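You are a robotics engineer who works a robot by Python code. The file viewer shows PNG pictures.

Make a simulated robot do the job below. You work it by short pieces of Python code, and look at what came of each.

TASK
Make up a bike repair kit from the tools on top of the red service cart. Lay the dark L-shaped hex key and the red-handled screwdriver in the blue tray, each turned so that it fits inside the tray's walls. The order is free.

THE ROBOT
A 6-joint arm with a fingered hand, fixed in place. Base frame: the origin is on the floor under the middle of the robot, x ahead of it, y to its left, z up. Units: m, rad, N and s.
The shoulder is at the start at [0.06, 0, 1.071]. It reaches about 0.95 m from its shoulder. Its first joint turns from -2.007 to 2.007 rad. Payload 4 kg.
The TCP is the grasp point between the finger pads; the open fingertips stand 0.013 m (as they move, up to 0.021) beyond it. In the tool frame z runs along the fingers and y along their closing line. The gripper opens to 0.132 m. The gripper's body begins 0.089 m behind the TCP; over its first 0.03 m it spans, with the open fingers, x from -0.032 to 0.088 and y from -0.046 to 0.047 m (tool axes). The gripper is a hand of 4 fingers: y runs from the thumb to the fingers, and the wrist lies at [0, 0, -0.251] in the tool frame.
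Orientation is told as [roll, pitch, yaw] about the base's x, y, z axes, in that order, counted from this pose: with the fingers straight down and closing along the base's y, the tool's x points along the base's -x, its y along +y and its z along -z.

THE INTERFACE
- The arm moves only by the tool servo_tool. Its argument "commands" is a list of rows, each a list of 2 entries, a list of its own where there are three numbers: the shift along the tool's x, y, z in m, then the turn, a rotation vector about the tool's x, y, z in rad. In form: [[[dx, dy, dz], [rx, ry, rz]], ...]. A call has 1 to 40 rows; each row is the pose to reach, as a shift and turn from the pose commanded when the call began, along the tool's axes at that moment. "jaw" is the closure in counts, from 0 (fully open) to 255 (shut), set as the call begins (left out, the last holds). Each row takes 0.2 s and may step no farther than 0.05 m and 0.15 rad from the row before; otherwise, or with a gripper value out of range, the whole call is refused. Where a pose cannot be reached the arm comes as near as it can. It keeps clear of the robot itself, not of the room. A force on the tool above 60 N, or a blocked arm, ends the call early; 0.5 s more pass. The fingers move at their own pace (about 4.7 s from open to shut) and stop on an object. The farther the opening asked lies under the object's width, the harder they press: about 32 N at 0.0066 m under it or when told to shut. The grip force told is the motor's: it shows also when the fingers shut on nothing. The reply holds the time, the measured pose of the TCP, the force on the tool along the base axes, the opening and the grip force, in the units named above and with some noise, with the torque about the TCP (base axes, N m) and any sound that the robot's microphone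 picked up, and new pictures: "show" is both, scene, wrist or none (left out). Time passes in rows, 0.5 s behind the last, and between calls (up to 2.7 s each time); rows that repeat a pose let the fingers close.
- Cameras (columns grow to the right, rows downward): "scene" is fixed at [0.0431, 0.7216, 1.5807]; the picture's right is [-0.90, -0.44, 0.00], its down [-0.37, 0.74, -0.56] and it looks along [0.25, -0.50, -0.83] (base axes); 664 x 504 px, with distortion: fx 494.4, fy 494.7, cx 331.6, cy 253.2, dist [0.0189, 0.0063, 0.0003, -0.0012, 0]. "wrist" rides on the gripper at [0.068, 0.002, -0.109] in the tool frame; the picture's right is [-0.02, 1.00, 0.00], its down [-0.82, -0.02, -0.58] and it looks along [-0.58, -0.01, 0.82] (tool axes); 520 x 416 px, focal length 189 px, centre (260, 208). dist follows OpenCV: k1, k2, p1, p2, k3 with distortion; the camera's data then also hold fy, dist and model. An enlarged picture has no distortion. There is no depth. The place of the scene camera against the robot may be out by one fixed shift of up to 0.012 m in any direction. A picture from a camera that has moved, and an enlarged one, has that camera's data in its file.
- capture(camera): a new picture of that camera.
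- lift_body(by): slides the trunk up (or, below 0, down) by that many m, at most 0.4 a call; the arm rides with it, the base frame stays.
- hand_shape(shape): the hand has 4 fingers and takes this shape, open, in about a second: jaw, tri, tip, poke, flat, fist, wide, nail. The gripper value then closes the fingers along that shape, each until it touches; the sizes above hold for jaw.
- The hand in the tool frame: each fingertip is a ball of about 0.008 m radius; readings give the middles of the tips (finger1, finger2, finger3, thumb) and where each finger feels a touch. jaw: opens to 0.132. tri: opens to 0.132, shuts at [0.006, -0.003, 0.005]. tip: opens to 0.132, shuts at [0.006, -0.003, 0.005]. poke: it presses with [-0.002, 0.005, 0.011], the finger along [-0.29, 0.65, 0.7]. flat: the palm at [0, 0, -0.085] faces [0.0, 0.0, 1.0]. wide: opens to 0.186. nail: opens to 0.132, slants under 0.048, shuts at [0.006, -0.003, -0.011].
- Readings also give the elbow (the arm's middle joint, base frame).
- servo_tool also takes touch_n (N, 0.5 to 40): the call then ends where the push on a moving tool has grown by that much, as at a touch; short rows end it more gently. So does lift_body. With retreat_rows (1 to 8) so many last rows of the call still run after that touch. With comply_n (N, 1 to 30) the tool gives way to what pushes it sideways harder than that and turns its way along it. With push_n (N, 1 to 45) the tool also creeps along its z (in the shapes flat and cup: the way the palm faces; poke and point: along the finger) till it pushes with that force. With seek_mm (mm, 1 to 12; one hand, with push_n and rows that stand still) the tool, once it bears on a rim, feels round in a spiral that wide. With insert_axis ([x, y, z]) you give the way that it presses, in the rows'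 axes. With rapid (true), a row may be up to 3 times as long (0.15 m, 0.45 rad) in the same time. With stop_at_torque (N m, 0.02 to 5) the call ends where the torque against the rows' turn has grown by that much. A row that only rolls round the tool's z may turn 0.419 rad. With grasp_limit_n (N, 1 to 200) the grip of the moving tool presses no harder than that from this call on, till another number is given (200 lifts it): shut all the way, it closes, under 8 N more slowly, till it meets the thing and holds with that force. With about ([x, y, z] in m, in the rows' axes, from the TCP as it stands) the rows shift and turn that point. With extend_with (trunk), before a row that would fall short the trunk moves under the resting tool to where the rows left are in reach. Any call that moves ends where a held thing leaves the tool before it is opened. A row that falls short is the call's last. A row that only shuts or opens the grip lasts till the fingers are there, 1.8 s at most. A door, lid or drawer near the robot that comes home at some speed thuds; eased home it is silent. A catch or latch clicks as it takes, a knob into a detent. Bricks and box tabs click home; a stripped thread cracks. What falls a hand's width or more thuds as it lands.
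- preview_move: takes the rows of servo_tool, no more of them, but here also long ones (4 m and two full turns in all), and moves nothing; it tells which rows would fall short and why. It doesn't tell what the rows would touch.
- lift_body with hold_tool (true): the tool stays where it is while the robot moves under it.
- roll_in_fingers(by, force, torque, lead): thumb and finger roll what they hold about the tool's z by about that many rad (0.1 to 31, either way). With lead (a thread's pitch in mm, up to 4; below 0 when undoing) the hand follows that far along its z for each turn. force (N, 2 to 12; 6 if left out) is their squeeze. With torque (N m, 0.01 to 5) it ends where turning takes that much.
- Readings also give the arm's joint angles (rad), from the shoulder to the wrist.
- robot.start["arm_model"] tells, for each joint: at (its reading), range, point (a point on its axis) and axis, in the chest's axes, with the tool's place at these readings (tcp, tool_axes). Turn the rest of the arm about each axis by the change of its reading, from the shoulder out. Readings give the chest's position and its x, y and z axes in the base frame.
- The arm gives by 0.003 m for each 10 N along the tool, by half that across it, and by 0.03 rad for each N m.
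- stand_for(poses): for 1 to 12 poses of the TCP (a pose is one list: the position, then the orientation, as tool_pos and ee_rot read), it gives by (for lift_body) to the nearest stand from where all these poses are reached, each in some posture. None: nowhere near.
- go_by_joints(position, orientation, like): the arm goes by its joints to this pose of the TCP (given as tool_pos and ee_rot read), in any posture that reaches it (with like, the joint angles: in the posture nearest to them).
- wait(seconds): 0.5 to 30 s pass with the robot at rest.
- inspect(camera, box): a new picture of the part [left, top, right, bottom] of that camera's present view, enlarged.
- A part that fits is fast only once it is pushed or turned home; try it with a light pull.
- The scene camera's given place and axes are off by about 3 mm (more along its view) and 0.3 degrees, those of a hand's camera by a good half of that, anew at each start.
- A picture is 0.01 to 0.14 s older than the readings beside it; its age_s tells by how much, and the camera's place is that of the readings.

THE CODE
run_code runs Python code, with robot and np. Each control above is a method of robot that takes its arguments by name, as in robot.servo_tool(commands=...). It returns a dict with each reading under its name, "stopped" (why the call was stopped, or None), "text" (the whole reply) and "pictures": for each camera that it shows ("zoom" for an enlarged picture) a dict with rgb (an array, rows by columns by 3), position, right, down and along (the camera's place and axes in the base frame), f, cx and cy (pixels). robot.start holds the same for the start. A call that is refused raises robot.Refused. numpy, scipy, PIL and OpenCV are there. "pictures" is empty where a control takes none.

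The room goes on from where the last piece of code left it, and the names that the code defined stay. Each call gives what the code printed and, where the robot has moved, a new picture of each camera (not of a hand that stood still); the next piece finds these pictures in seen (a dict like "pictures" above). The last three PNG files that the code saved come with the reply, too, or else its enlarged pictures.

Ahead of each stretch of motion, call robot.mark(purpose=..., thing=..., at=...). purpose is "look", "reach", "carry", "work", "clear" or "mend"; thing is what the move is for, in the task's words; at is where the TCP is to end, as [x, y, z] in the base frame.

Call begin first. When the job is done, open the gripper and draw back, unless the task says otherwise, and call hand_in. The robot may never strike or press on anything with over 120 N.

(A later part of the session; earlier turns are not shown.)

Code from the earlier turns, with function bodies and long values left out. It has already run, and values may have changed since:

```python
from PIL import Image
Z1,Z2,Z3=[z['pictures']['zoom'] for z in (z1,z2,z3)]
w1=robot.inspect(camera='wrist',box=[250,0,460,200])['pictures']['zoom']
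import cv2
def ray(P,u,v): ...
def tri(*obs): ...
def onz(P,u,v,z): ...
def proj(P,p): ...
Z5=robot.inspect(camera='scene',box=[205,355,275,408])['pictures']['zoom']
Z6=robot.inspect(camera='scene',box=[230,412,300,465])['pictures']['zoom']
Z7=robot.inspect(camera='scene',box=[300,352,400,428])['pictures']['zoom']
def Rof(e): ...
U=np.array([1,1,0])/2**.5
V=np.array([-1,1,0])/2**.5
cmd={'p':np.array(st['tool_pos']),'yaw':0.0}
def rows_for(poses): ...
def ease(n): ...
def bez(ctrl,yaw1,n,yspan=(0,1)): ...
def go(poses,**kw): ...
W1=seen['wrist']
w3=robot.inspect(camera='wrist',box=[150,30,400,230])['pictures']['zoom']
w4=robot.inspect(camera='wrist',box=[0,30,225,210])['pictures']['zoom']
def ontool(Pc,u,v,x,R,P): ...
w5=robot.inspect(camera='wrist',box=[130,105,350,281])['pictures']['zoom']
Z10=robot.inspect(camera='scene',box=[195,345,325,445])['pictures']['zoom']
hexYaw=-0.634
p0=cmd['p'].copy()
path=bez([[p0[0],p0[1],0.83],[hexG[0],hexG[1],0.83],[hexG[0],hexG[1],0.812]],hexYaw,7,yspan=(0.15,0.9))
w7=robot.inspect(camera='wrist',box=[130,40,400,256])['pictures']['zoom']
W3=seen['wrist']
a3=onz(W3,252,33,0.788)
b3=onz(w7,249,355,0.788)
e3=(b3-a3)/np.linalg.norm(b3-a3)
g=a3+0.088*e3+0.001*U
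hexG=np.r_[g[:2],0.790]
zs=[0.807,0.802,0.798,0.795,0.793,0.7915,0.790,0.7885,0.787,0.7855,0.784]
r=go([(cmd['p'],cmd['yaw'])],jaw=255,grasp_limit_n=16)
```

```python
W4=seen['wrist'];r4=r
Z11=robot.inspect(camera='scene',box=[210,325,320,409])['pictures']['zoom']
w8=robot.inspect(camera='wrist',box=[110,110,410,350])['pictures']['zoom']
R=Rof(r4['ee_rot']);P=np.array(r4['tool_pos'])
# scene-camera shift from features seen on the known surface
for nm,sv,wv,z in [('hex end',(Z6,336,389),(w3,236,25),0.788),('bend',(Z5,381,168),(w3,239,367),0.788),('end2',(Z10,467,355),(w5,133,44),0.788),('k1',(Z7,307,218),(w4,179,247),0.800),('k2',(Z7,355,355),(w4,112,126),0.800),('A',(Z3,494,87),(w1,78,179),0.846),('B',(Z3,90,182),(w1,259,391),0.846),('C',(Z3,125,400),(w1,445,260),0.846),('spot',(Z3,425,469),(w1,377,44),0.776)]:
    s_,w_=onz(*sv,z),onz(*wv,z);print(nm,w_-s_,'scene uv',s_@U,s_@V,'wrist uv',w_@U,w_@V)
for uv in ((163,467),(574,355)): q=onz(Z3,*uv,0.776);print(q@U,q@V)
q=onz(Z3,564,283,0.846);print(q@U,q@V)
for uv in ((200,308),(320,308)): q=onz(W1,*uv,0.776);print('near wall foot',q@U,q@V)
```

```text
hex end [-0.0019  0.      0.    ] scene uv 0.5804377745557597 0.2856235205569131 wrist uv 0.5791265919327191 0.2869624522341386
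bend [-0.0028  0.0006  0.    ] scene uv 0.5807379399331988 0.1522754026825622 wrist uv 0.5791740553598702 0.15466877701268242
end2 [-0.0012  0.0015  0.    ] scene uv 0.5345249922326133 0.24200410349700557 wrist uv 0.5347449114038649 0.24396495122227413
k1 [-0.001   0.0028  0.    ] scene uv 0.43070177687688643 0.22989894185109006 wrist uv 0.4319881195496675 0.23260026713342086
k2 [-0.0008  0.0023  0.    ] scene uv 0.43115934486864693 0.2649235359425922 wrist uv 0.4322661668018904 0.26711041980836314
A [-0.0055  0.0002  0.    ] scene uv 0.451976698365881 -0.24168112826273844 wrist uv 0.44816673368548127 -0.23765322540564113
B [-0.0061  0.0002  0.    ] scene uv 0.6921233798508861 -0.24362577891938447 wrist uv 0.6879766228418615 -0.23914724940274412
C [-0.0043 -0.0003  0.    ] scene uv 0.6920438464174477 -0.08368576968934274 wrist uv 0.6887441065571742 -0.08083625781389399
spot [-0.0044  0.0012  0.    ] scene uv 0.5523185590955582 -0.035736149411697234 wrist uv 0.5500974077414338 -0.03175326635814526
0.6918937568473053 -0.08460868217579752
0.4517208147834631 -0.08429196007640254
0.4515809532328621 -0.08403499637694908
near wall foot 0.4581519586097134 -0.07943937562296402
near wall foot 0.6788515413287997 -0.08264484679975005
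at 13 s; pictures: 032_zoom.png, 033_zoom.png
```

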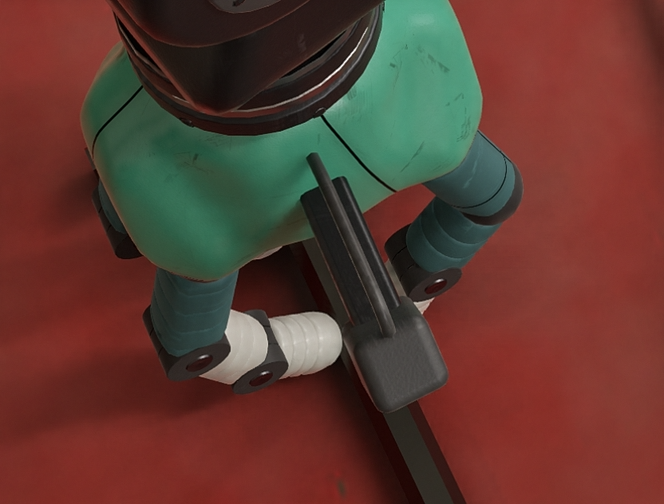

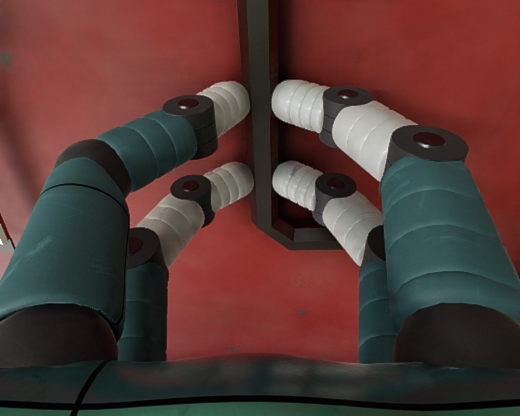

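```python
print('pip1',ontool(w8,429,139,0.028,R,P),ontool(w8,469,147,0.028,R,P))
print('thumb',ontool(w8,93,180,0.018,R,P),ontool(w8,52,170,0.018,R,P))
print('pip3',ontool(w8,132,245,-0.008,R,P))
Zc=dict(Z11);Zc['position']=Z11['position']+np.array([-0.0015,0.001,0])
for o in (((Zc,199,364),(w8,429,139)),((Zc,487,190),(w8,93,182)),((Zc,436,287),(w8,187,103))):
    q,er=tri(*o);print(R.T@(q-P),er)
print('key in tool',[R.T@(onz(*o,0.788)-P) for o in ((W4,256,21),(w8,263,226),(w8,293,245))])
```

```text
pip1 [ 0.028   0.0401 -0.0431] [ 0.028   0.0474 -0.047 ]
thumb [ 0.018  -0.0429 -0.0429] [ 0.018  -0.0562 -0.0379]
pip3 [-0.008  -0.0398 -0.0416]
[ 0.0261  0.0433 -0.0378] [0.0011, 0.0011]
[ 0.021  -0.041  -0.0465] [0.0009, 0.0009]
[ 0.0308 -0.0202 -0.0241] [0.0005, 0.0005]
key in tool [array([0.0863, 0.0002, 0.0025]), array([-0.0449, -0.0001,  0.0022]), array([-0.0586,  0.0146,  0.0022])]
at 13 s; pictures: none, as the robot has not moved
```

```python
def uv(u,v,z): return u*U+v*V+np.array([0,0,z])
hexP=uv(0.595,-0.153,0.794);hexPY=np.radians(15)
robot.mark(purpose='carry',thing='dark L-shaped hex key',at=hexP.tolist())
cmd['p']=np.array([0.277,0.4986,0.7902]);cmd['yaw']=-0.635
p0=cmd['p'].copy()
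path=bez([[p0[0],p0[1],0.95],[hexP[0],hexP[1],0.97],[hexP[0],hexP[1],0.878]],hexPY,17,yspan=(0.12,0.85))
print([(round(p@V,3),round(p[2],3)) for p,_ in path])
r=go(path)
```

```text
[(np.float64(0.156), np.float64(0.799)), (np.float64(0.154), np.float64(0.814)), (np.float64(0.149), np.float64(0.833)), (np.float64(0.137), np.float64(0.853)), (np.float64(0.12), np.float64(0.874)), (np.float64(0.097), np.float64(0.892)), (np.float64(0.07), np.float64(0.908)), (np.float64(0.04), np.float64(0.919)), (np.float64(0.008), np.float64(0.927)), (np.float64(-0.024), np.float64(0.932)), (np.float64(-0.055), np.float64(0.933)), (np.float64(-0.085), np.float64(0.93)), (np.float64(-0.111), np.float64(0.924)), (np.float64(-0.132), np.float64(0.913)), (np.float64(-0.146), np.float64(0.9)), (np.float64(-0.152), np.float64(0.887)), (np.float64(-0.153), np.float64(0.878))]
stopped: None
clock: 16.4
tool_pos: [0.5307, 0.3123, 0.8788]
ee_rot: [-0.001, 0.002, 0.261]
contact_force: [0.4, 0.7, -1.9]
wrist_torque: [0.01, 0.01, -0.01]
finger_gap: 0.0085
finger_force: 15.7
shape: jaw
fingertips: [[0.0184, 0.0123, 0.005], [-0.0179, 0.0137, 0.0052], [-0.0179, -0.0114, 0.0047], [0.0178, -0.0112, 0.0051]]
touch: [[0.0172, 0.0077, 0.0047], [-0.0181, 0.0081, 0.0049], [-0.0175, -0.006, 0.0048], [0.0185, -0.0064, 0.0049]]
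joint angles: [-0.588, 0.846, 0.0, 1.454, 0.0, 0.843, -1.243]
elbow: [0.3235, 0.1752, 1.3029]
joints allow a turn about the tool's z of: [4.189, -1.745]
trunk travel left (down, up): [-0.778, 0.212]
chest position: [0.0001, -0.0003, 1.0722]
chest axes: [[1.0, 0.0, -0.0001], [0.0, 1.0, 0.0], [0.0001, 0.0, 1.0]]
at 16 s; pictures: scene, wrist
```

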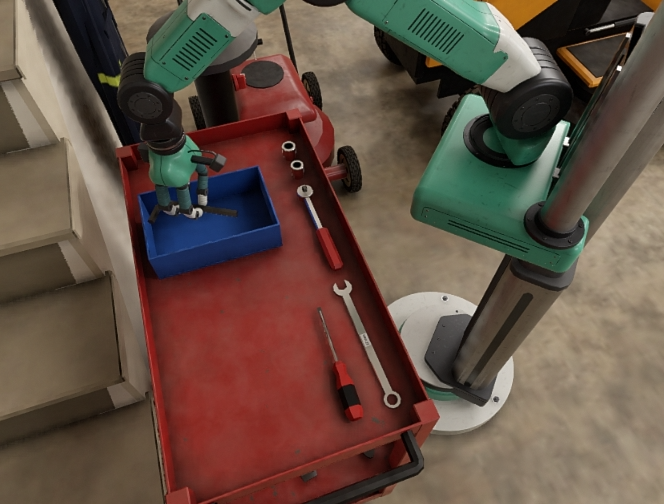

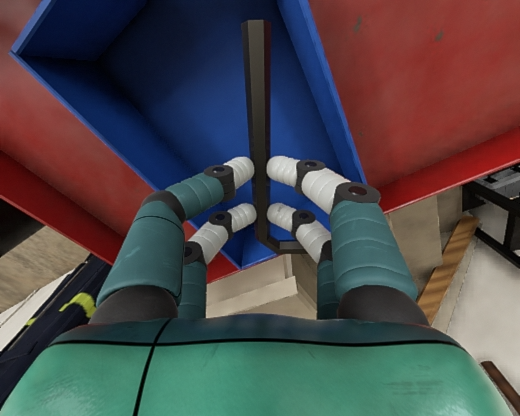

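```python
W5=seen['wrist'];r5=r
for nm,px in dict(A=(10,52),Ain=(19,54),near_out=(307,2),near_in=(296,2),near_out2=(362,170),near_in2=(356,170),end_out=(255,264),end_in=(255,261),far_out=(140,180)).items():
    q=onz(W5,*px,0.846);print(nm,round(q@U,4),round(q@V,4))
print(tri((W5,10,52),(w1,78,179)))
im=cv2.resize(W5['rgb'],None,fx=2,fy=2,interpolation=cv2.INTER_CUBIC).copy()
def drawrect(im,Pc,u0,u1,v0,v1,z,col,s=2):
    cs=[uv(u0,v0,z),uv(u1,v0,z),uv(u1,v1,z),uv(u0,v1,z)]
    for i in range(4):
        p,q=proj(Pc,cs[i])*s,proj(Pc,cs[(i+1)%4])*s
        cv2.line(im,tuple(int(x) for x in p),tuple(int(x) for x in q),col,1)
drawrect(im,W5,0.449,0.689,-0.240,-0.081,0.846,(255,255,0))
Image.fromarray(im).save('ov.png')
```

```text
A 0.4519 -0.2339
Ain 0.4551 -0.2305
near_out 0.5233 -0.0789
near_in 0.5203 -0.0838
near_out2 0.633 -0.0786
near_in2 0.6305 -0.0827
end_out 0.6866 -0.2143
end_in 0.6821 -0.2115
far_out 0.5457 -0.2381
(array([0.4855, 0.1491, 0.841 ]), [0.0003, 0.0003])
at 16 s; pictures: ov.png
```

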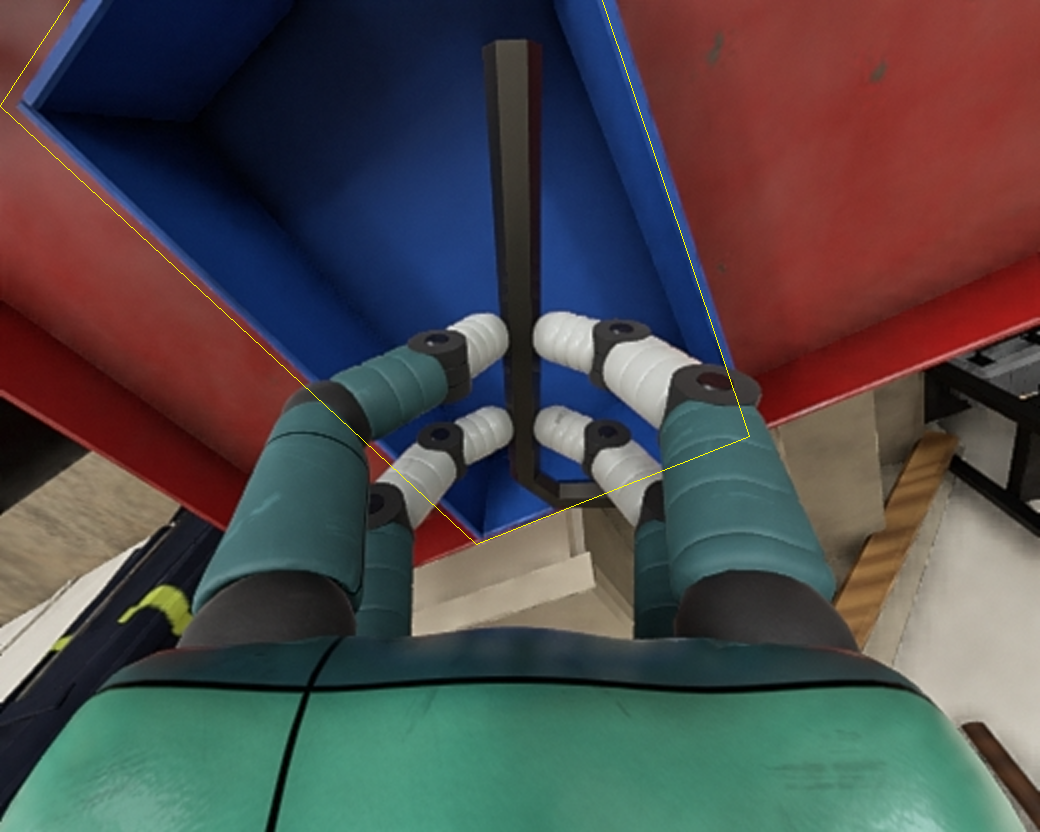

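```python
zs=[0.865,0.85,0.835,0.82,0.808,0.803,0.800,0.798,0.7965,0.795,0.7935,0.792,0.7905,0.789]
r=go([(np.r_[hexP[:2],z],hexPY) for z in zs],touch_n=3)
```

```text
stopped: stopped in row 13: the force on the tool changed by as much as was asked; the commanded pose now lies on the row's line, as far along as the tool got
clock: 21.3
tool_pos: [0.529, 0.3125, 0.7949]
ee_rot: [-0.001, 0.002, 0.261]
contact_force: [-0.1, 0.1, 0.6]
wrist_torque: [-0.01, -0.02, 0.03]
finger_gap: 0.0086
finger_force: 16.5
shape: jaw
fingertips: [[0.0184, 0.0123, 0.005], [-0.0179, 0.0137, 0.0052], [-0.0179, -0.0114, 0.0047], [0.0178, -0.0112, 0.0051]]
touch: [[0.0185, 0.007, 0.0045], [-0.0181, 0.0079, 0.0051], [-0.0184, -0.0061, 0.0046], [0.0184, -0.0062, 0.005]]
joint angles: [-0.588, 0.986, 0.0, 1.471, -0.002, 0.686, -1.241]
elbow: [0.3496, 0.1928, 1.2558]
joints allow a turn about the tool's z of: [4.189, -1.745]
trunk travel left (down, up): [-0.778, 0.212]
chest position: [-0.0, -0.0003, 1.0722]
chest axes: [[1.0, 0.0, 0.0], [0.0, 1.0, 0.0], [0.0, 0.0, 1.0]]
stopped in row 13: the force on the tool changed by as much as was asked; the commanded pose now lies on the row's line, as far along as the tool got
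at 21 s; pictures: scene, wrist
```

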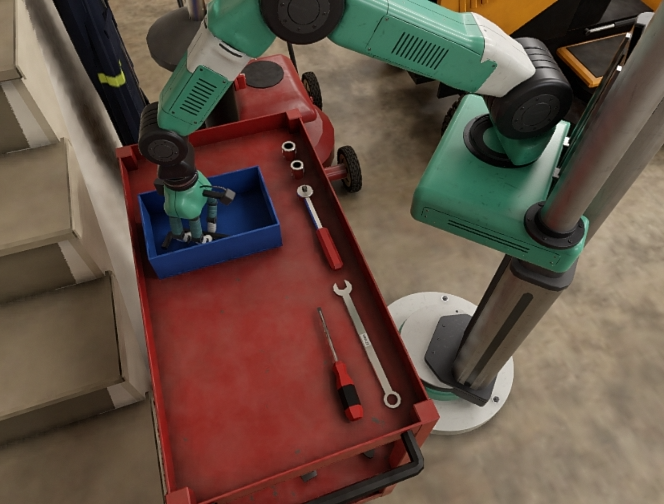

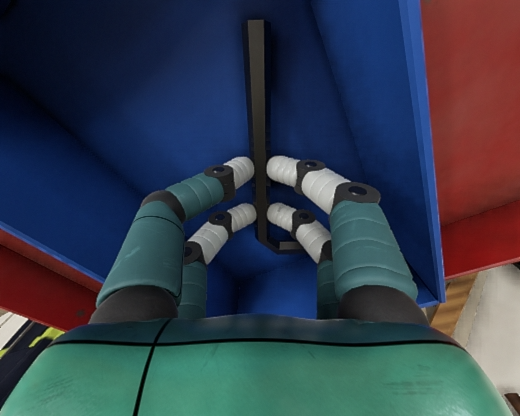

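```python
W6=seen['wrist']
p0=cmd['p'].copy()
robot.mark(purpose='clear',thing='dark L-shaped hex key',at=[float(p0[0]),float(p0[1]),0.875])
y0=cmd['yaw']
path=[(p0,y0)]*3+[(np.r_[p0[:2],z],y0) for z in (0.800,0.812,0.83,0.853,0.875)]
r=go(path,jaw=214,show='wrist');W7=r['pictures']['wrist']
Image.fromarray(W7['rgb']).save('after_release.png')
assert not r['stopped'] and r['finger_force']<2
sdG=uv(0.4325,0.251,0.7935);sdYaw=np.radians(-46)
robot.mark(purpose='reach',thing='red-handled screwdriver',at=sdG.tolist())
p0=cmd['p'].copy()
path=bez([[p0[0],p0[1],0.95],[sdG[0]+0.02,sdG[1]-0.01,0.95],[sdG[0],sdG[1],0.835]],sdYaw,17,yspan=(0.05,0.88))
r=go(path,jaw=150)
```

```text
stopped: None
clock: 24.1
tool_pos: [0.5288, 0.313, 0.8756]
ee_rot: [-0.001, 0.002, 0.261]
contact_force: [0.7, -0.4, -0.6]
wrist_torque: [0.02, -0.03, 0.01]
finger_gap: 0.0227
finger_force: 0.1
shape: jaw
fingertips: [[0.0186, 0.0192, 0.0048], [-0.0175, 0.0188, 0.0056], [-0.0182, -0.0194, 0.0046], [0.0179, -0.019, 0.0048]]
joint angles: [-0.588, 0.846, 0.0, 1.463, 0.0, 0.834, -1.241]
elbow: [0.3246, 0.1746, 1.3041]
joints allow a turn about the tool's z of: [4.189, -1.745]
trunk travel left (down, up): [-0.778, 0.212]
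chest position: [0.0001, -0.0002, 1.0722]
chest axes: [[1.0, 0.0, -0.0002], [0.0, 1.0, -0.0001], [0.0002, 0.0001, 1.0]]
stopped: None
clock: 27.9
tool_pos: [0.1282, 0.4839, 0.8343]
ee_rot: [0.002, -0.002, -0.805]
contact_force: [-0.4, 0.6, 0.5]
wrist_torque: [0.0, 0.03, 0.0]
finger_gap: 0.0542
finger_force: 0.1
shape: jaw
fingertips: [[0.0179, 0.0348, 0.0048], [-0.0178, 0.0351, 0.0053], [-0.0172, -0.035, 0.0046], [0.0184, -0.0352, 0.0046]]
joint angles: [-1.431, 0.782, 0.0, 1.812, -0.003, 0.548, 0.67]
elbow: [0.1061, 0.2962, 1.3252]
joints allow a turn about the tool's z of: [2.269, -3.665]
trunk travel left (down, up): [-0.778, 0.212]
chest position: [-0.0001, -0.0003, 1.0722]
chest axes: [[1.0, 0.0, 0.0], [0.0, 1.0, 0.0], [0.0, 0.0, 1.0]]
at 28 s; pictures: scene, wrist, after_release.png
```

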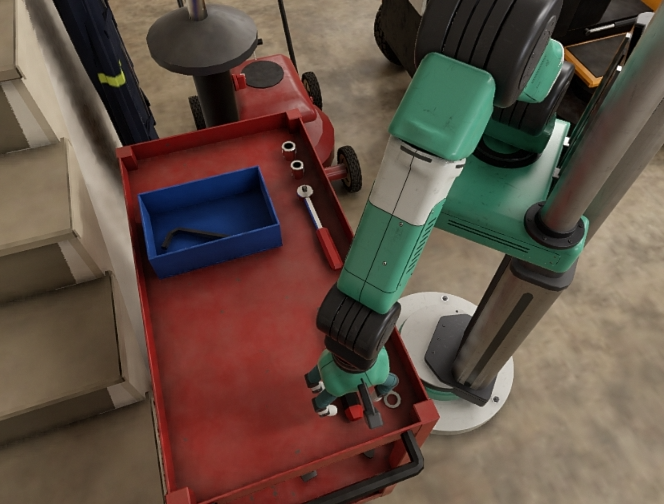

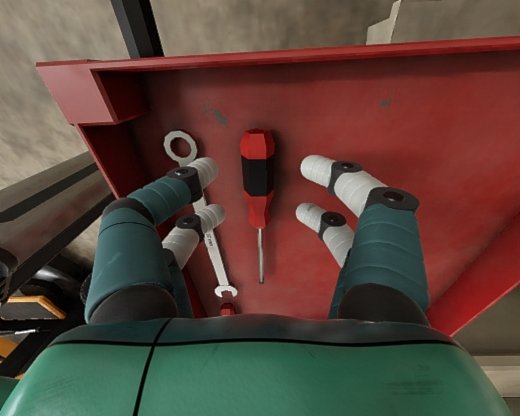

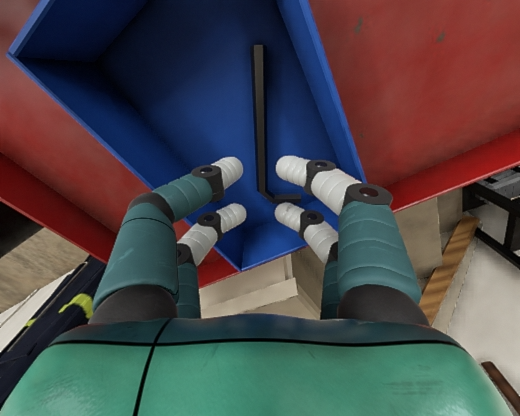

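```python
W8=seen['wrist'];r8=r
w9=robot.inspect(camera='wrist',box=[150,115,375,295])['pictures']['zoom']
Z12=robot.inspect(camera='scene',box=[120,140,300,290])['pictures']['zoom']
for px,z in (((256,160),0.8005),((258,196),0.8005),((261,283),0.788),((257,131),0.795)):
    q=onz(W8,*px,z);print(q,q@U,q@V)
```

```text
[0.1166 0.4926 0.8005] 0.43070664247359525 0.2658720548243414
[0.14   0.4689 0.8005] 0.4305785269373001 0.23258510465188825
[0.2444 0.3594 0.788 ] 0.42696953242955443 0.08132591863704385
[0.1034 0.5083 0.795 ] 0.4325406933845715 0.2862463089196803
at 28 s; pictures: 041_zoom.png, 042_zoom.png
```

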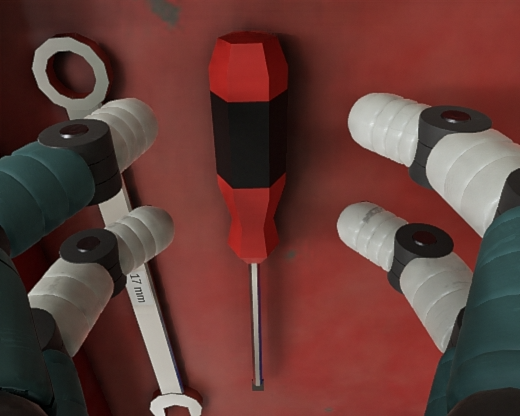

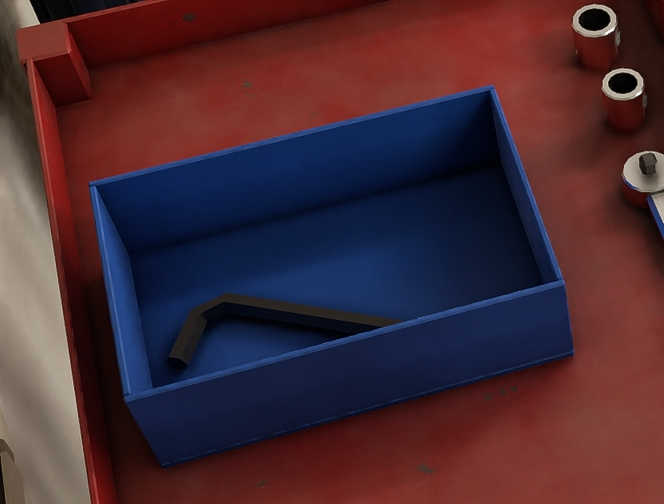

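```python
sdG=uv(0.4318,0.2505,0.7922);sdYaw=np.radians(-46.3)
robot.mark(purpose='reach',thing='red-handled screwdriver',at=sdG.tolist())
zs=[0.825,0.815,0.805,0.800,0.796,0.7935,0.7922]
r=go([(np.r_[sdG[:2],z],sdYaw) for z in zs],touch_n=3)
```

```text
stopped: None
clock: 30.3
tool_pos: [0.1281, 0.4836, 0.7914]
ee_rot: [0.002, -0.002, -0.805]
contact_force: [-0.3, 0.1, 0.2]
wrist_torque: [0.0, 0.01, -0.01]
finger_gap: 0.0542
finger_force: 0.0
shape: jaw
fingertips: [[0.0179, 0.0348, 0.0048], [-0.0178, 0.0351, 0.0053], [-0.0172, -0.035, 0.0046], [0.0184, -0.0352, 0.0046]]
joint angles: [-1.431, 0.866, 0.0, 1.817, -0.003, 0.457, 0.67]
elbow: [0.1041, 0.3185, 1.2961]
joints allow a turn about the tool's z of: [2.269, -3.665]
trunk travel left (down, up): [-0.778, 0.212]
chest position: [-0.0, -0.0003, 1.0722]
chest axes: [[1.0, 0.0, 0.0], [0.0, 1.0, 0.0], [0.0, 0.0, 1.0]]
at 30 s; pictures: scene, wrist
```

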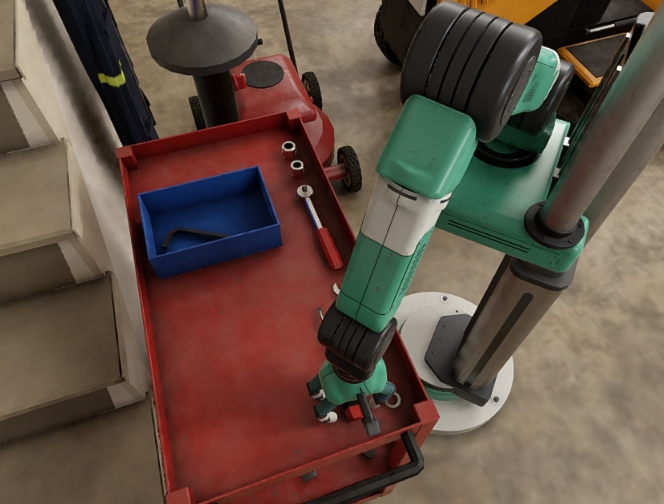

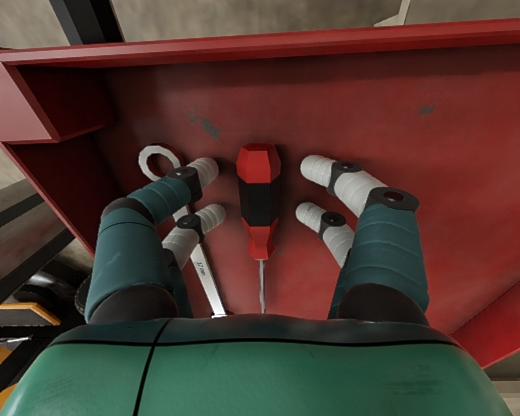

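```python
r=go([(cmd['p'],cmd['yaw'])],jaw=255,grasp_limit_n=16)
```

```text
stopped: stopped in row 1: the held thing left the tool; the commanded pose is now the measured one
clock: 32.5
tool_pos: [0.1281, 0.4837, 0.7912]
ee_rot: [0.002, -0.001, -0.805]
contact_force: [0.0, -0.4, -1.2]
mean force: [0.01, 0.18, -0.08]
wrist_torque: [-0.02, 0.04, -0.02]
finger_gap: 0.0107
finger_force: 0.1
shape: jaw
fingertips: [[0.0179, 0.0066, 0.0012], [-0.0174, 0.0074, 0.0025], [-0.0177, -0.0069, 0.0021], [0.0183, -0.008, 0.0027]]
joint angles: [-1.431, 0.866, 0.0, 1.817, -0.003, 0.457, 0.67]
elbow: [0.1041, 0.3185, 1.2961]
joints allow a turn about the tool's z of: [2.269, -3.665]
trunk travel left (down, up): [-0.778, 0.212]
chest position: [-0.0, -0.0003, 1.0722]
chest axes: [[1.0, 0.0, 0.0], [0.0, 1.0, 0.0], [0.0, 0.0, 1.0]]
stopped in row 1: the held thing left the tool; the commanded pose is now the measured one
at 33 s; pictures: scene, wrist
```

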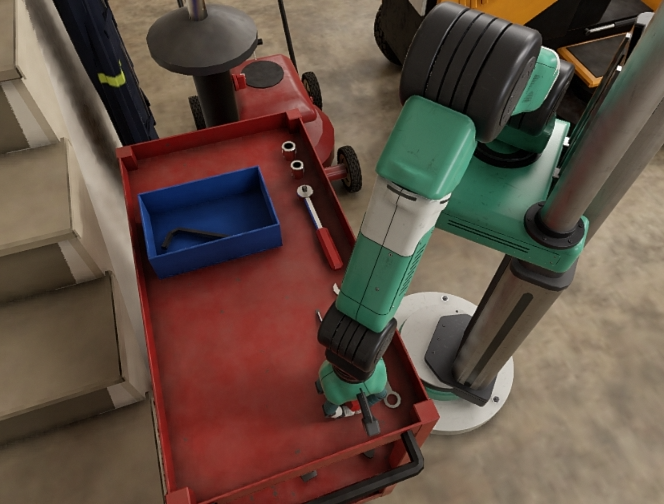

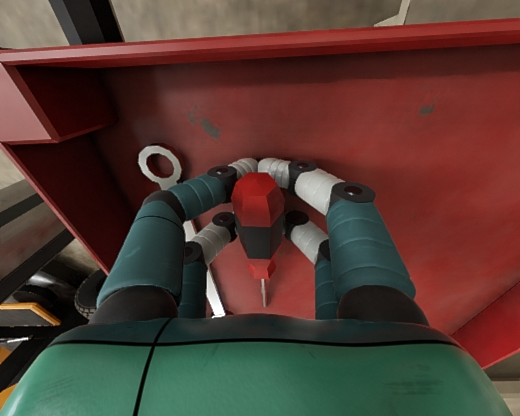

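```python
W10=seen['wrist']
w10=robot.inspect(camera='wrist',box=[160,150,370,318])['pictures']['zoom']
Z13=robot.inspect(camera='scene',box=[280,300,420,440])['pictures']['zoom']
for z in (0.797,0.799,0.801,0.803):
    pts=[onz(w9,*p,z) for p in ((227,102),(270,102),(233,188),(270,188))]
    ps=[onz(Z7,*p,z) for p in ((383,346),(327,364),(334,209),(280,227))]
    print(z,'wrist top width',np.linalg.norm(pts[0]-pts[1]),np.linalg.norm(pts[2]-pts[3]),'len',np.linalg.norm(pts[0]-pts[2]),'scene',np.linalg.norm(ps[0]-ps[1]),np.linalg.norm(ps[2]-ps[3]),np.linalg.norm(ps[0]-ps[2]))
print(tri((w9,227,102),(w4,90,126)),tri((w9,270,102),(w4,136,126)),tri((w9,233,188),(w4,158,247)),tri((w9,270,188),(w4,199,247)))
print('side edge',tri((w9,289,89),(w4,190,125)),tri((w9,287,172),(w4,245,238)))
```

```text
0.797 wrist top width 0.014971209919458503 0.014606298368086162 len 0.03517906491123625 scene 0.01412672586439693 0.01400105714159247 0.03529223434826771
0.799 wrist top width 0.014767103444755597 0.014407166829325557 len 0.034699459390973963 scene 0.014090674503252628 0.013965326486643899 0.03520216867428971
0.801 wrist top width 0.014562996970052682 0.014208035290565026 len 0.03421985387071175 scene 0.014054623142108326 0.01392959583169533 0.035112103000311756
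0.803 wrist top width 0.014358890495349767 0.014008903751804514 len 0.033740248350449475 scene 0.014018571780964014 0.013893865176746761 0.03502203732633375
(array([0.1116, 0.489 , 0.7993]), [0.0005, 0.0005]) (array([0.1222, 0.4992, 0.8004]), [0.0004, 0.0004]) (array([0.1357, 0.4643, 0.7997]), [0.0003, 0.0003]) (array([0.146 , 0.4742, 0.8001]), [0.0004, 0.0004])
side edge (array([0.1273, 0.5042, 0.7889]), [0.0002, 0.0002]) (array([0.1514, 0.4792, 0.7877]), [0.0005, 0.0005])
at 33 s; pictures: 047_zoom.png, 048_zoom.png
```

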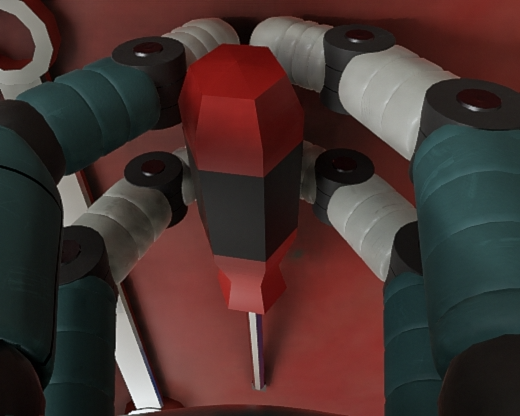

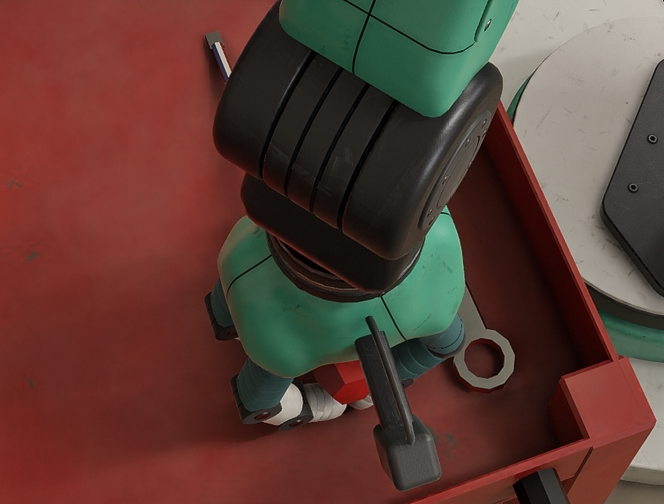

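```python
robot.mark(purpose='mend',thing='red-handled screwdriver',at=[float(sdG[0]),float(sdG[1]),0.7945])
r=go([(cmd['p'],cmd['yaw'])]*6,jaw=172)
w11=robot.inspect(camera='wrist',box=[150,130,375,320])['pictures']['zoom']
```

```text
stopped: None
clock: 34.5
tool_pos: [0.1281, 0.4837, 0.7912]
ee_rot: [0.002, -0.001, -0.805]
contact_force: [-0.7, -0.7, 0.3]
mean force: [-0.22, -0.12, -0.13]
wrist_torque: [0.05, 0.01, 0.02]
finger_gap: 0.0446
finger_force: 0.1
shape: jaw
fingertips: [[0.0179, 0.03, 0.005], [-0.0177, 0.03, 0.0047], [-0.0169, -0.0304, 0.0058], [0.0182, -0.0309, 0.0048]]
joint angles: [-1.431, 0.866, 0.0, 1.817, -0.003, 0.457, 0.67]
elbow: [0.1048, 0.3187, 1.2936]
joints allow a turn about the tool's z of: [2.269, -3.665]
trunk travel left (down, up): [-0.778, 0.212]
chest position: [-0.0, -0.0003, 1.0722]
chest axes: [[1.0, 0.0, 0.0], [0.0, 1.0, 0.0], [0.0, 0.0, 1.0]]
at 34 s; pictures: scene, wrist, 050_zoom.png
```

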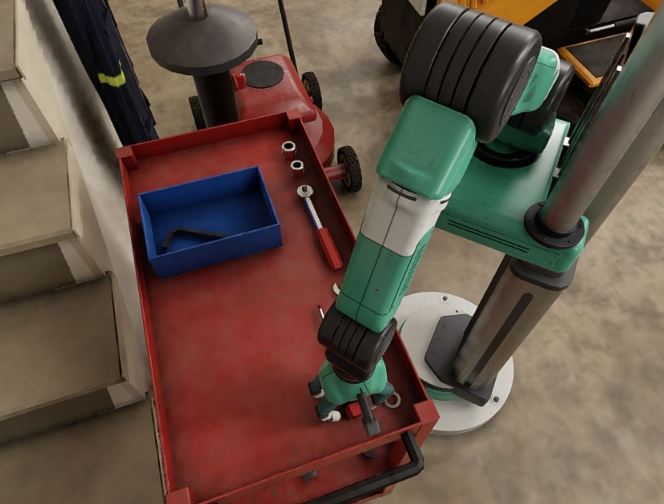

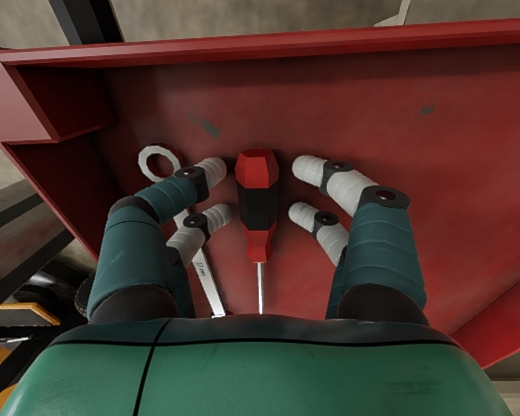

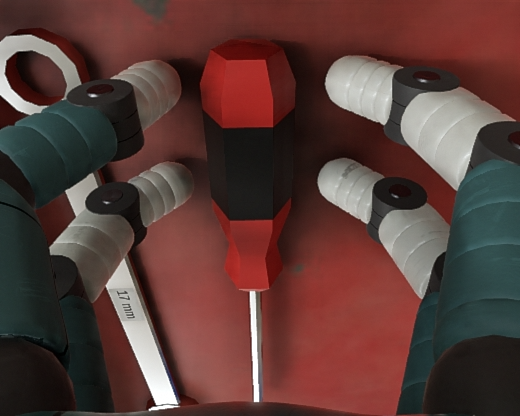

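```python
R=Rof(r['ee_rot']);P=np.array(r['tool_pos'])
for nm,px,z in (('rear edge',(240,60),0.800),('black rear',(246,127),0.800),('black front',(250,220),0.800),('handle front',(255,291),0.792),('shaft',(258,400),0.790),('end',(245,41),0.795)):
    q=onz(w11,*px,z);print(nm,round(q@U,4),round(q@V,4),R.T@(q-P))
Z14=robot.inspect(camera='scene',box=[280,290,420,430])['pictures']['zoom']
```

```text
rear edge 0.4295 0.2813 [ 0.0298 -0.0037 -0.0088]
black rear 0.4298 0.262 [ 0.0105 -0.003  -0.0088]
black front 0.4291 0.2272 [-0.0243 -0.003  -0.0088]
handle front 0.4286 0.1811 [-0.0705 -0.0026 -0.0007]
shaft 0.4259 0.0867 [-0.1648 -0.0035  0.0014]
end 0.4308 0.2845 [ 0.033  -0.0024 -0.0038]
at 34 s; pictures: 052_zoom.png
```

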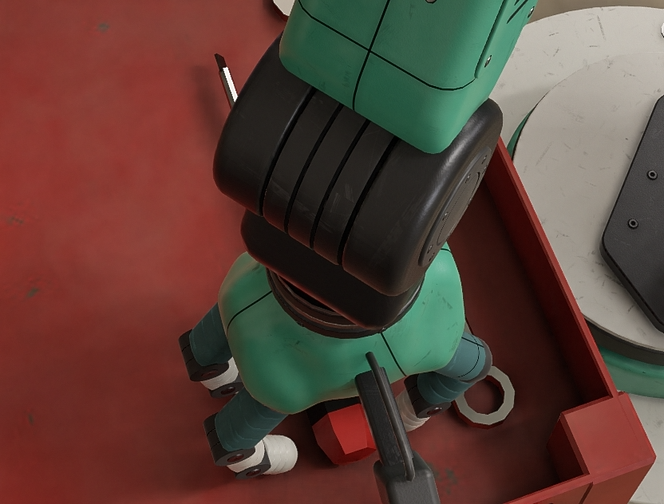

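```python
sdG=P+R@np.array([-0.003,-0.002,-0.0033])
robot.mark(purpose='mend',thing='red-handled screwdriver',at=sdG.tolist())
r=go([(sdG,cmd['yaw'])]*9,jaw=255,grasp_limit_n=7.5)
w12=robot.inspect(camera='wrist',box=[150,130,375,320])['pictures']['zoom']
```

```text
stopped: None
clock: 36.3
tool_pos: [0.1276, 0.4784, 0.794]
ee_rot: [0.002, -0.001, -0.805]
contact_force: [0.7, -0.5, 0.3]
mean force: [-0.08, -0.07, 0.04]
wrist_torque: [0.02, 0.0, 0.03]
finger_gap: 0.0257
finger_force: 7.3
shape: jaw
fingertips: [[0.0183, 0.0193, 0.0043], [-0.0185, 0.0204, 0.0051], [-0.0178, -0.019, 0.0054], [0.0178, -0.0188, 0.0041]]
touch: [[0.0172, 0.0144, 0.0062], [-0.0185, 0.014, 0.0059], [-0.0175, -0.014, 0.006], [0.0193, -0.0136, 0.006]]
joint angles: [-1.431, 0.855, 0.0, 1.833, -0.003, 0.454, 0.67]
elbow: [0.1027, 0.317, 1.2996]
joints allow a turn about the tool's z of: [2.269, -3.665]
trunk travel left (down, up): [-0.778, 0.212]
chest position: [-0.0, -0.0003, 1.0722]
chest axes: [[1.0, 0.0, 0.0], [0.0, 1.0, 0.0], [0.0, 0.0, 1.0]]
at 36 s; pictures: scene, wrist, 054_zoom.png
```

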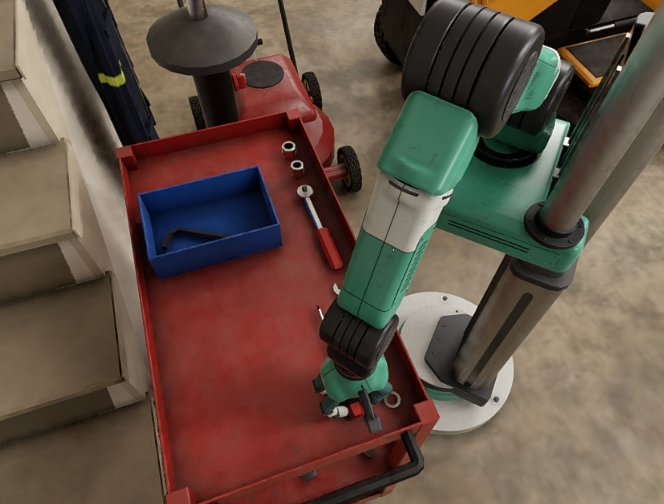

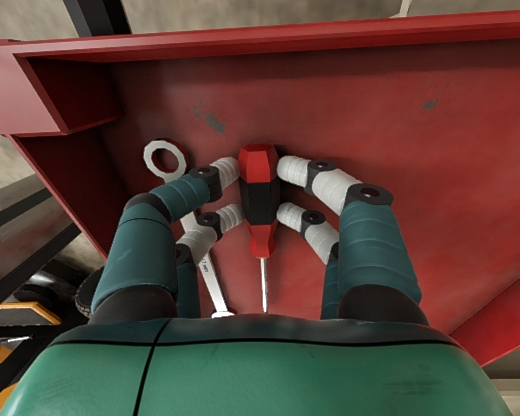

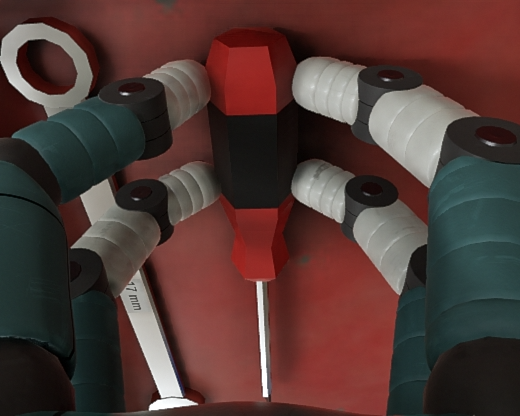

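```python
sdP=uv(0.503,-0.163,0.798);sdPY=np.radians(31)
robot.mark(purpose='carry',thing='red-handled screwdriver',at=sdP.tolist())
p0=cmd['p'].copy()
r=go([(p0+np.array([0,0,dz]),cmd['yaw']) for dz in (0.003,0.009,0.018,0.028)],grasp_limit_n=10)
w13=robot.inspect(camera='wrist',box=[150,130,375,320])['pictures']['zoom']
```

```text
stopped: None
clock: 37.6
tool_pos: [0.1297, 0.4791, 0.822]
ee_rot: [0.002, -0.001, -0.805]
contact_force: [-0.1, -0.1, -1.7]
wrist_torque: [0.0, 0.01, 0.05]
finger_gap: 0.0262
finger_force: 10.4
shape: jaw
fingertips: [[0.0183, 0.0194, 0.005], [-0.0179, 0.0194, 0.0048], [-0.0178, -0.019, 0.0054], [0.0181, -0.0203, 0.004]]
touch: [[0.0175, 0.0147, 0.0057], [-0.0179, 0.0145, 0.0056], [-0.0182, -0.014, 0.0064], [0.0189, -0.0145, 0.0065]]
joint angles: [-1.428, 0.796, 0.0, 1.836, -0.003, 0.508, 0.665]
elbow: [0.1018, 0.3021, 1.3177]
joints allow a turn about the tool's z of: [2.269, -3.665]
trunk travel left (down, up): [-0.778, 0.212]
chest position: [-0.0, -0.0002, 1.0722]
chest axes: [[1.0, 0.0, 0.0], [0.0, 1.0, -0.0001], [0.0, 0.0001, 1.0]]
at 38 s; pictures: scene, wrist, 057_zoom.png
```

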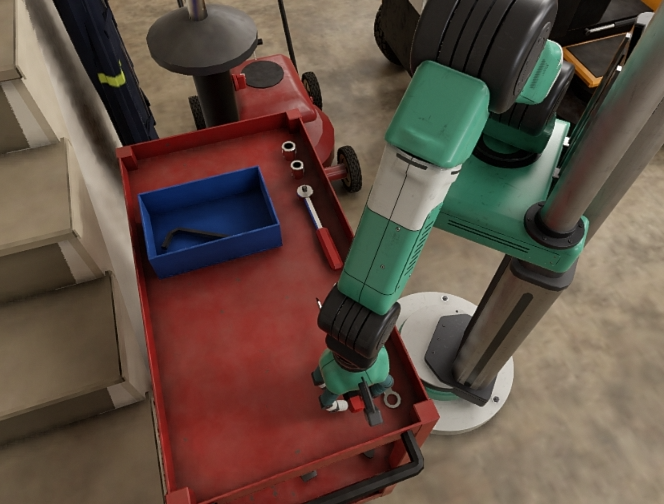

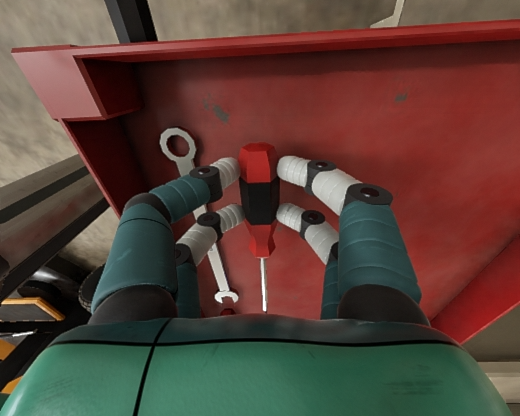

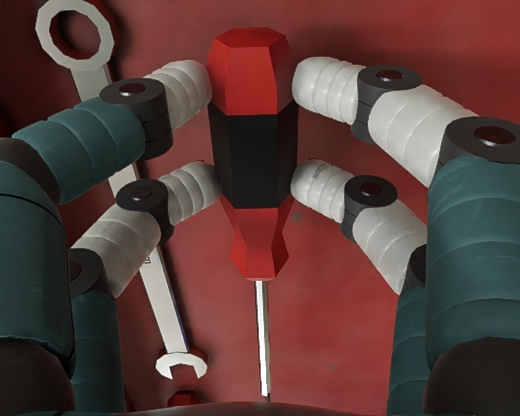

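```python
sdP=uv(0.5045,-0.162,0.798);sdPY=np.radians(29)
robot.mark(purpose='carry',thing='red-handled screwdriver',at=sdP.tolist())
p0=cmd['p'].copy()
path=bez([[p0[0],p0[1],0.93],[sdP[0],sdP[1],0.95],[sdP[0],sdP[1],0.878]],sdPY,19,yspan=(0.1,0.85))
for p,y in path:
    tp=p+Rof([0,0,y])@np.array([-0.172,0,0.006]);print(round(p@U,3),round(p@V,3),round(p[2],3),'tip',round(tp@U,3),round(tp@V,3))
r=go(path)
```

```text
0.431 0.248 0.831 tip 0.427 0.076
0.432 0.242 0.844 tip 0.428 0.07
0.434 0.231 0.859 tip 0.43 0.059
0.437 0.213 0.872 tip 0.445 0.041
0.441 0.19 0.884 tip 0.466 0.02
0.446 0.163 0.894 tip 0.489 -0.003
0.451 0.134 0.903 tip 0.513 -0.027
0.457 0.102 0.91 tip 0.538 -0.049
0.463 0.07 0.915 tip 0.562 -0.071
0.469 0.037 0.918 tip 0.585 -0.09
0.475 0.004 0.92 tip 0.606 -0.107
0.48 -0.028 0.92 tip 0.624 -0.123
0.486 -0.059 0.919 tip 0.64 -0.136
0.491 -0.087 0.916 tip 0.652 -0.147
0.496 -0.113 0.912 tip 0.661 -0.16
0.499 -0.134 0.905 tip 0.665 -0.181
0.502 -0.15 0.897 tip 0.668 -0.198
0.504 -0.16 0.887 tip 0.669 -0.207
0.504 -0.162 0.878 tip 0.67 -0.209
stopped: None
clock: 41.8
tool_pos: [0.4717, 0.2404, 0.8799]
ee_rot: [-0.002, 0.001, 0.502]
contact_force: [0.1, 0.0, -0.7]
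wrist_torque: [0.01, 0.01, -0.03]
finger_gap: 0.0262
finger_force: 9.9
shape: jaw
fingertips: [[0.0183, 0.0194, 0.005], [-0.0179, 0.0194, 0.0048], [-0.0178, -0.019, 0.0054], [0.0181, -0.0203, 0.004]]
touch: [[0.0177, 0.0141, 0.0061], [-0.0177, 0.014, 0.0069], [-0.0182, -0.0146, 0.0057], [0.0192, -0.0141, 0.0059]]
joint angles: [-0.531, 0.675, 0.0, 1.847, -0.007, 0.62, -1.538]
elbow: [0.2968, 0.1393, 1.3533]
joints allow a turn about the tool's z of: [4.538, -1.396]
trunk travel left (down, up): [-0.778, 0.212]
chest position: [0.0002, -0.0001, 1.0722]
chest axes: [[1.0, 0.0, -0.0002], [0.0, 1.0, -0.0002], [0.0002, 0.0002, 1.0]]
at 42 s; pictures: scene, wrist
```

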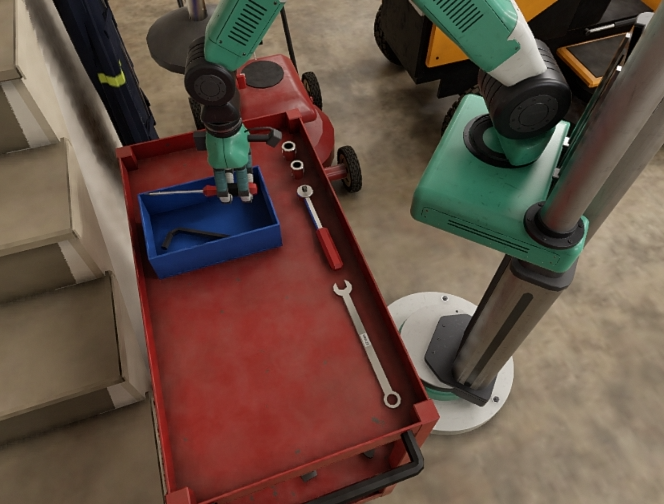

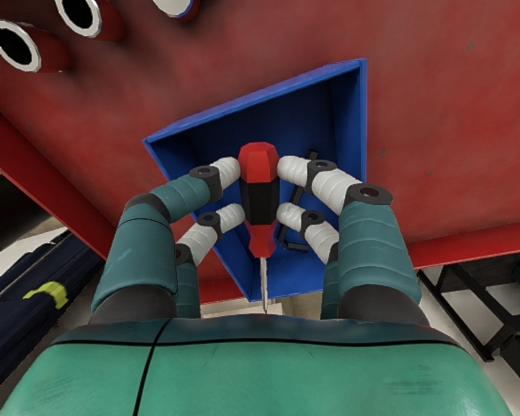

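```python
W14=seen['wrist'];r14=r
Z15=robot.inspect(camera='scene',box=[120,140,300,290])['pictures']['zoom']
w14=robot.inspect(camera='wrist',box=[200,230,320,326])['pictures']['zoom']
for nm,px in dict(A=(143,140),Ain=(150,142),D=(368,58),Din=(361,67),B=(249,302)).items():
    q=onz(W14,*px,0.843);print(nm,round(q@U,4),round(q@V,4))
for px in ((265,312),(258,142)):
    q=onz(W14,*px,0.874 if px[1]>200 else 0.880);print(round(q@U,4),round(q@V,4))
```

```text
A 0.4494 -0.2378
Ain 0.4523 -0.2338
D 0.45 -0.0779
Din 0.4533 -0.0819
B 0.6896 -0.2393
0.6631 -0.2076
0.4671 -0.1524
at 42 s; pictures: 061_zoom.png, 062_zoom.png
```

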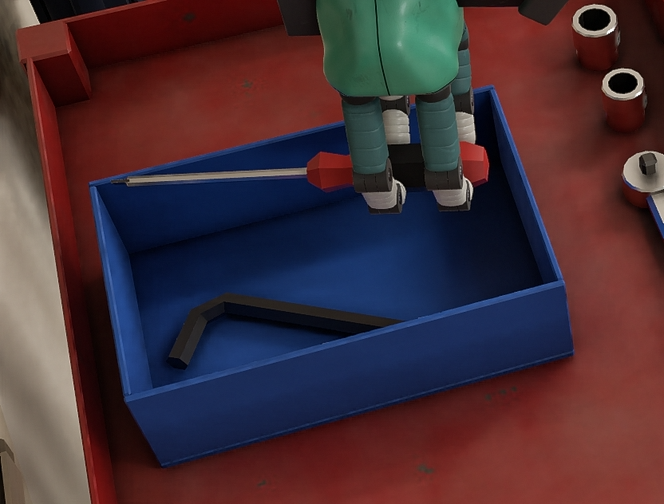

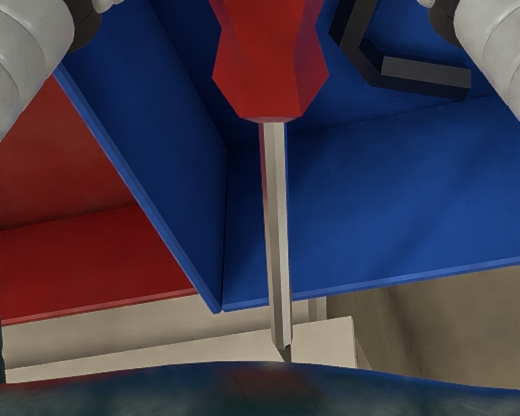

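```python
q=onz(Z15,112,181,0.873)+np.array([-0.004,0,0]);print('tip',q@U,q@V)
assert q@U<0.679
sdP=uv(0.5045,-0.161,0.798)
zs=[0.865,0.85,0.835,0.82,0.810,0.805,0.802,0.800,0.799,0.798,0.797]
r=go([(np.r_[sdP[:2],z],sdPY) for z in zs],touch_n=2.5)
```

```text
tip 0.6720109460706468 -0.21100049971164417
stopped: stopped in row 11: the force on the tool changed by as much as was asked; the commanded pose now lies on the row's line, as far along as the tool got
clock: 46.4
tool_pos: [0.4701, 0.2426, 0.8006]
ee_rot: [-0.002, 0.001, 0.502]
contact_force: [0.1, -0.3, 0.7]
wrist_torque: [-0.02, 0.03, 0.01]
finger_gap: 0.0254
finger_force: 10.0
shape: jaw
fingertips: [[0.0183, 0.0194, 0.005], [-0.0179, 0.0194, 0.0048], [-0.0178, -0.019, 0.0054], [0.0175, -0.0209, 0.0056]]
touch: [[0.0177, 0.0134, 0.0056], [-0.0191, 0.0133, 0.0066], [-0.018, -0.0133, 0.007], [0.0191, -0.014, 0.0055]]
joint angles: [-0.534, 0.834, 0.0, 1.864, -0.01, 0.443, -1.529]
elbow: [0.3294, 0.1609, 1.3042]
joints allow a turn about the tool's z of: [4.538, -1.396]
trunk travel left (down, up): [-0.778, 0.212]
chest position: [-0.0, -0.0003, 1.0722]
chest axes: [[1.0, 0.0, 0.0], [0.0, 1.0, 0.0], [0.0, 0.0, 1.0]]
stopped in row 11: the force on the tool changed by as much as was asked; the commanded pose now lies on the row's line, as far along as the tool got
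at 46 s; pictures: scene, wrist
```

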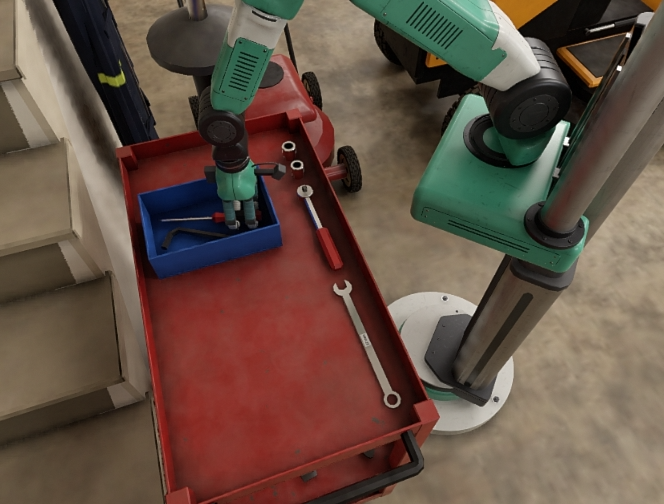

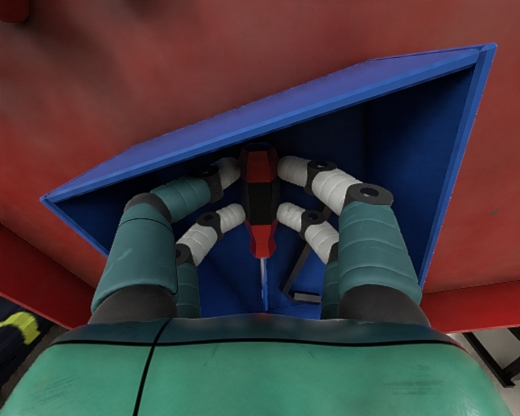

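```python
p0=cmd['p'].copy();y0=cmd['yaw']
endp=np.array([p0[0]-0.01,p0[1]-0.03,0.99])
robot.mark(purpose='clear',thing='red-handled screwdriver',at=endp.tolist())
path=[(p0,y0)]*3+[(np.r_[p0[:2],z],y0) for z in (0.806,0.818,0.835,0.856,0.878)]
r=go(path,jaw=186)
assert not r['stopped'] and r['finger_force']<2
r=go(bez([[p0[0],p0[1],0.95],endp],y0,9),jaw=0)
Z16=robot.inspect(camera='scene',box=[120,140,300,290])['pictures']['zoom']
w16=robot.inspect(camera='wrist',box=[130,40,410,264])['pictures']['zoom']
```

```text
stopped: None
clock: 49.1
tool_pos: [0.4677, 0.2417, 0.8748]
ee_rot: [-0.002, -0.001, 0.502]
contact_force: [-0.3, -0.3, 1.1]
wrist_torque: [-0.01, 0.03, 0.02]
finger_gap: 0.0364
finger_force: 0.1
shape: jaw
fingertips: [[0.0181, 0.0266, 0.0047], [-0.0173, 0.0255, 0.0051], [-0.0185, -0.0249, 0.0051], [0.0177, -0.0246, 0.0044]]
joint angles: [-0.536, 0.677, 0.0, 1.859, -0.007, 0.604, -1.532]
elbow: [0.2946, 0.1403, 1.3519]
joints allow a turn about the tool's z of: [4.538, -1.396]
trunk travel left (down, up): [-0.778, 0.212]
chest position: [0.0001, -0.0002, 1.0722]
chest axes: [[1.0, 0.0, -0.0001], [0.0, 1.0, -0.0001], [0.0001, 0.0001, 1.0]]
stopped: None
clock: 51.3
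tool_pos: [0.459, 0.2118, 0.9891]
ee_rot: [-0.002, 0.001, 0.502]
contact_force: [0.4, 0.7, -0.3]
wrist_torque: [0.02, 0.0, -0.01]
finger_gap: 0.1314
finger_force: 0.1
shape: jaw
fingertips: [[0.0176, 0.074, 0.0044], [-0.0177, 0.0738, 0.0048], [-0.0177, -0.0738, 0.0044], [0.0178, -0.0739, 0.0053]]
joint angles: [-0.489, 0.44, 0.0, 1.841, -0.005, 0.859, -1.581]
elbow: [0.2348, 0.0923, 1.4052]
joints allow a turn about the tool's z of: [4.538, -1.396]
trunk travel left (down, up): [-0.778, 0.212]
chest position: [-0.0, -0.0003, 1.0722]
chest axes: [[1.0, 0.0, 0.0], [0.0, 1.0, 0.0], [0.0, 0.0, 1.0]]
at 51 s; pictures: scene, wrist, 067_zoom.png, 068_zoom.png
```

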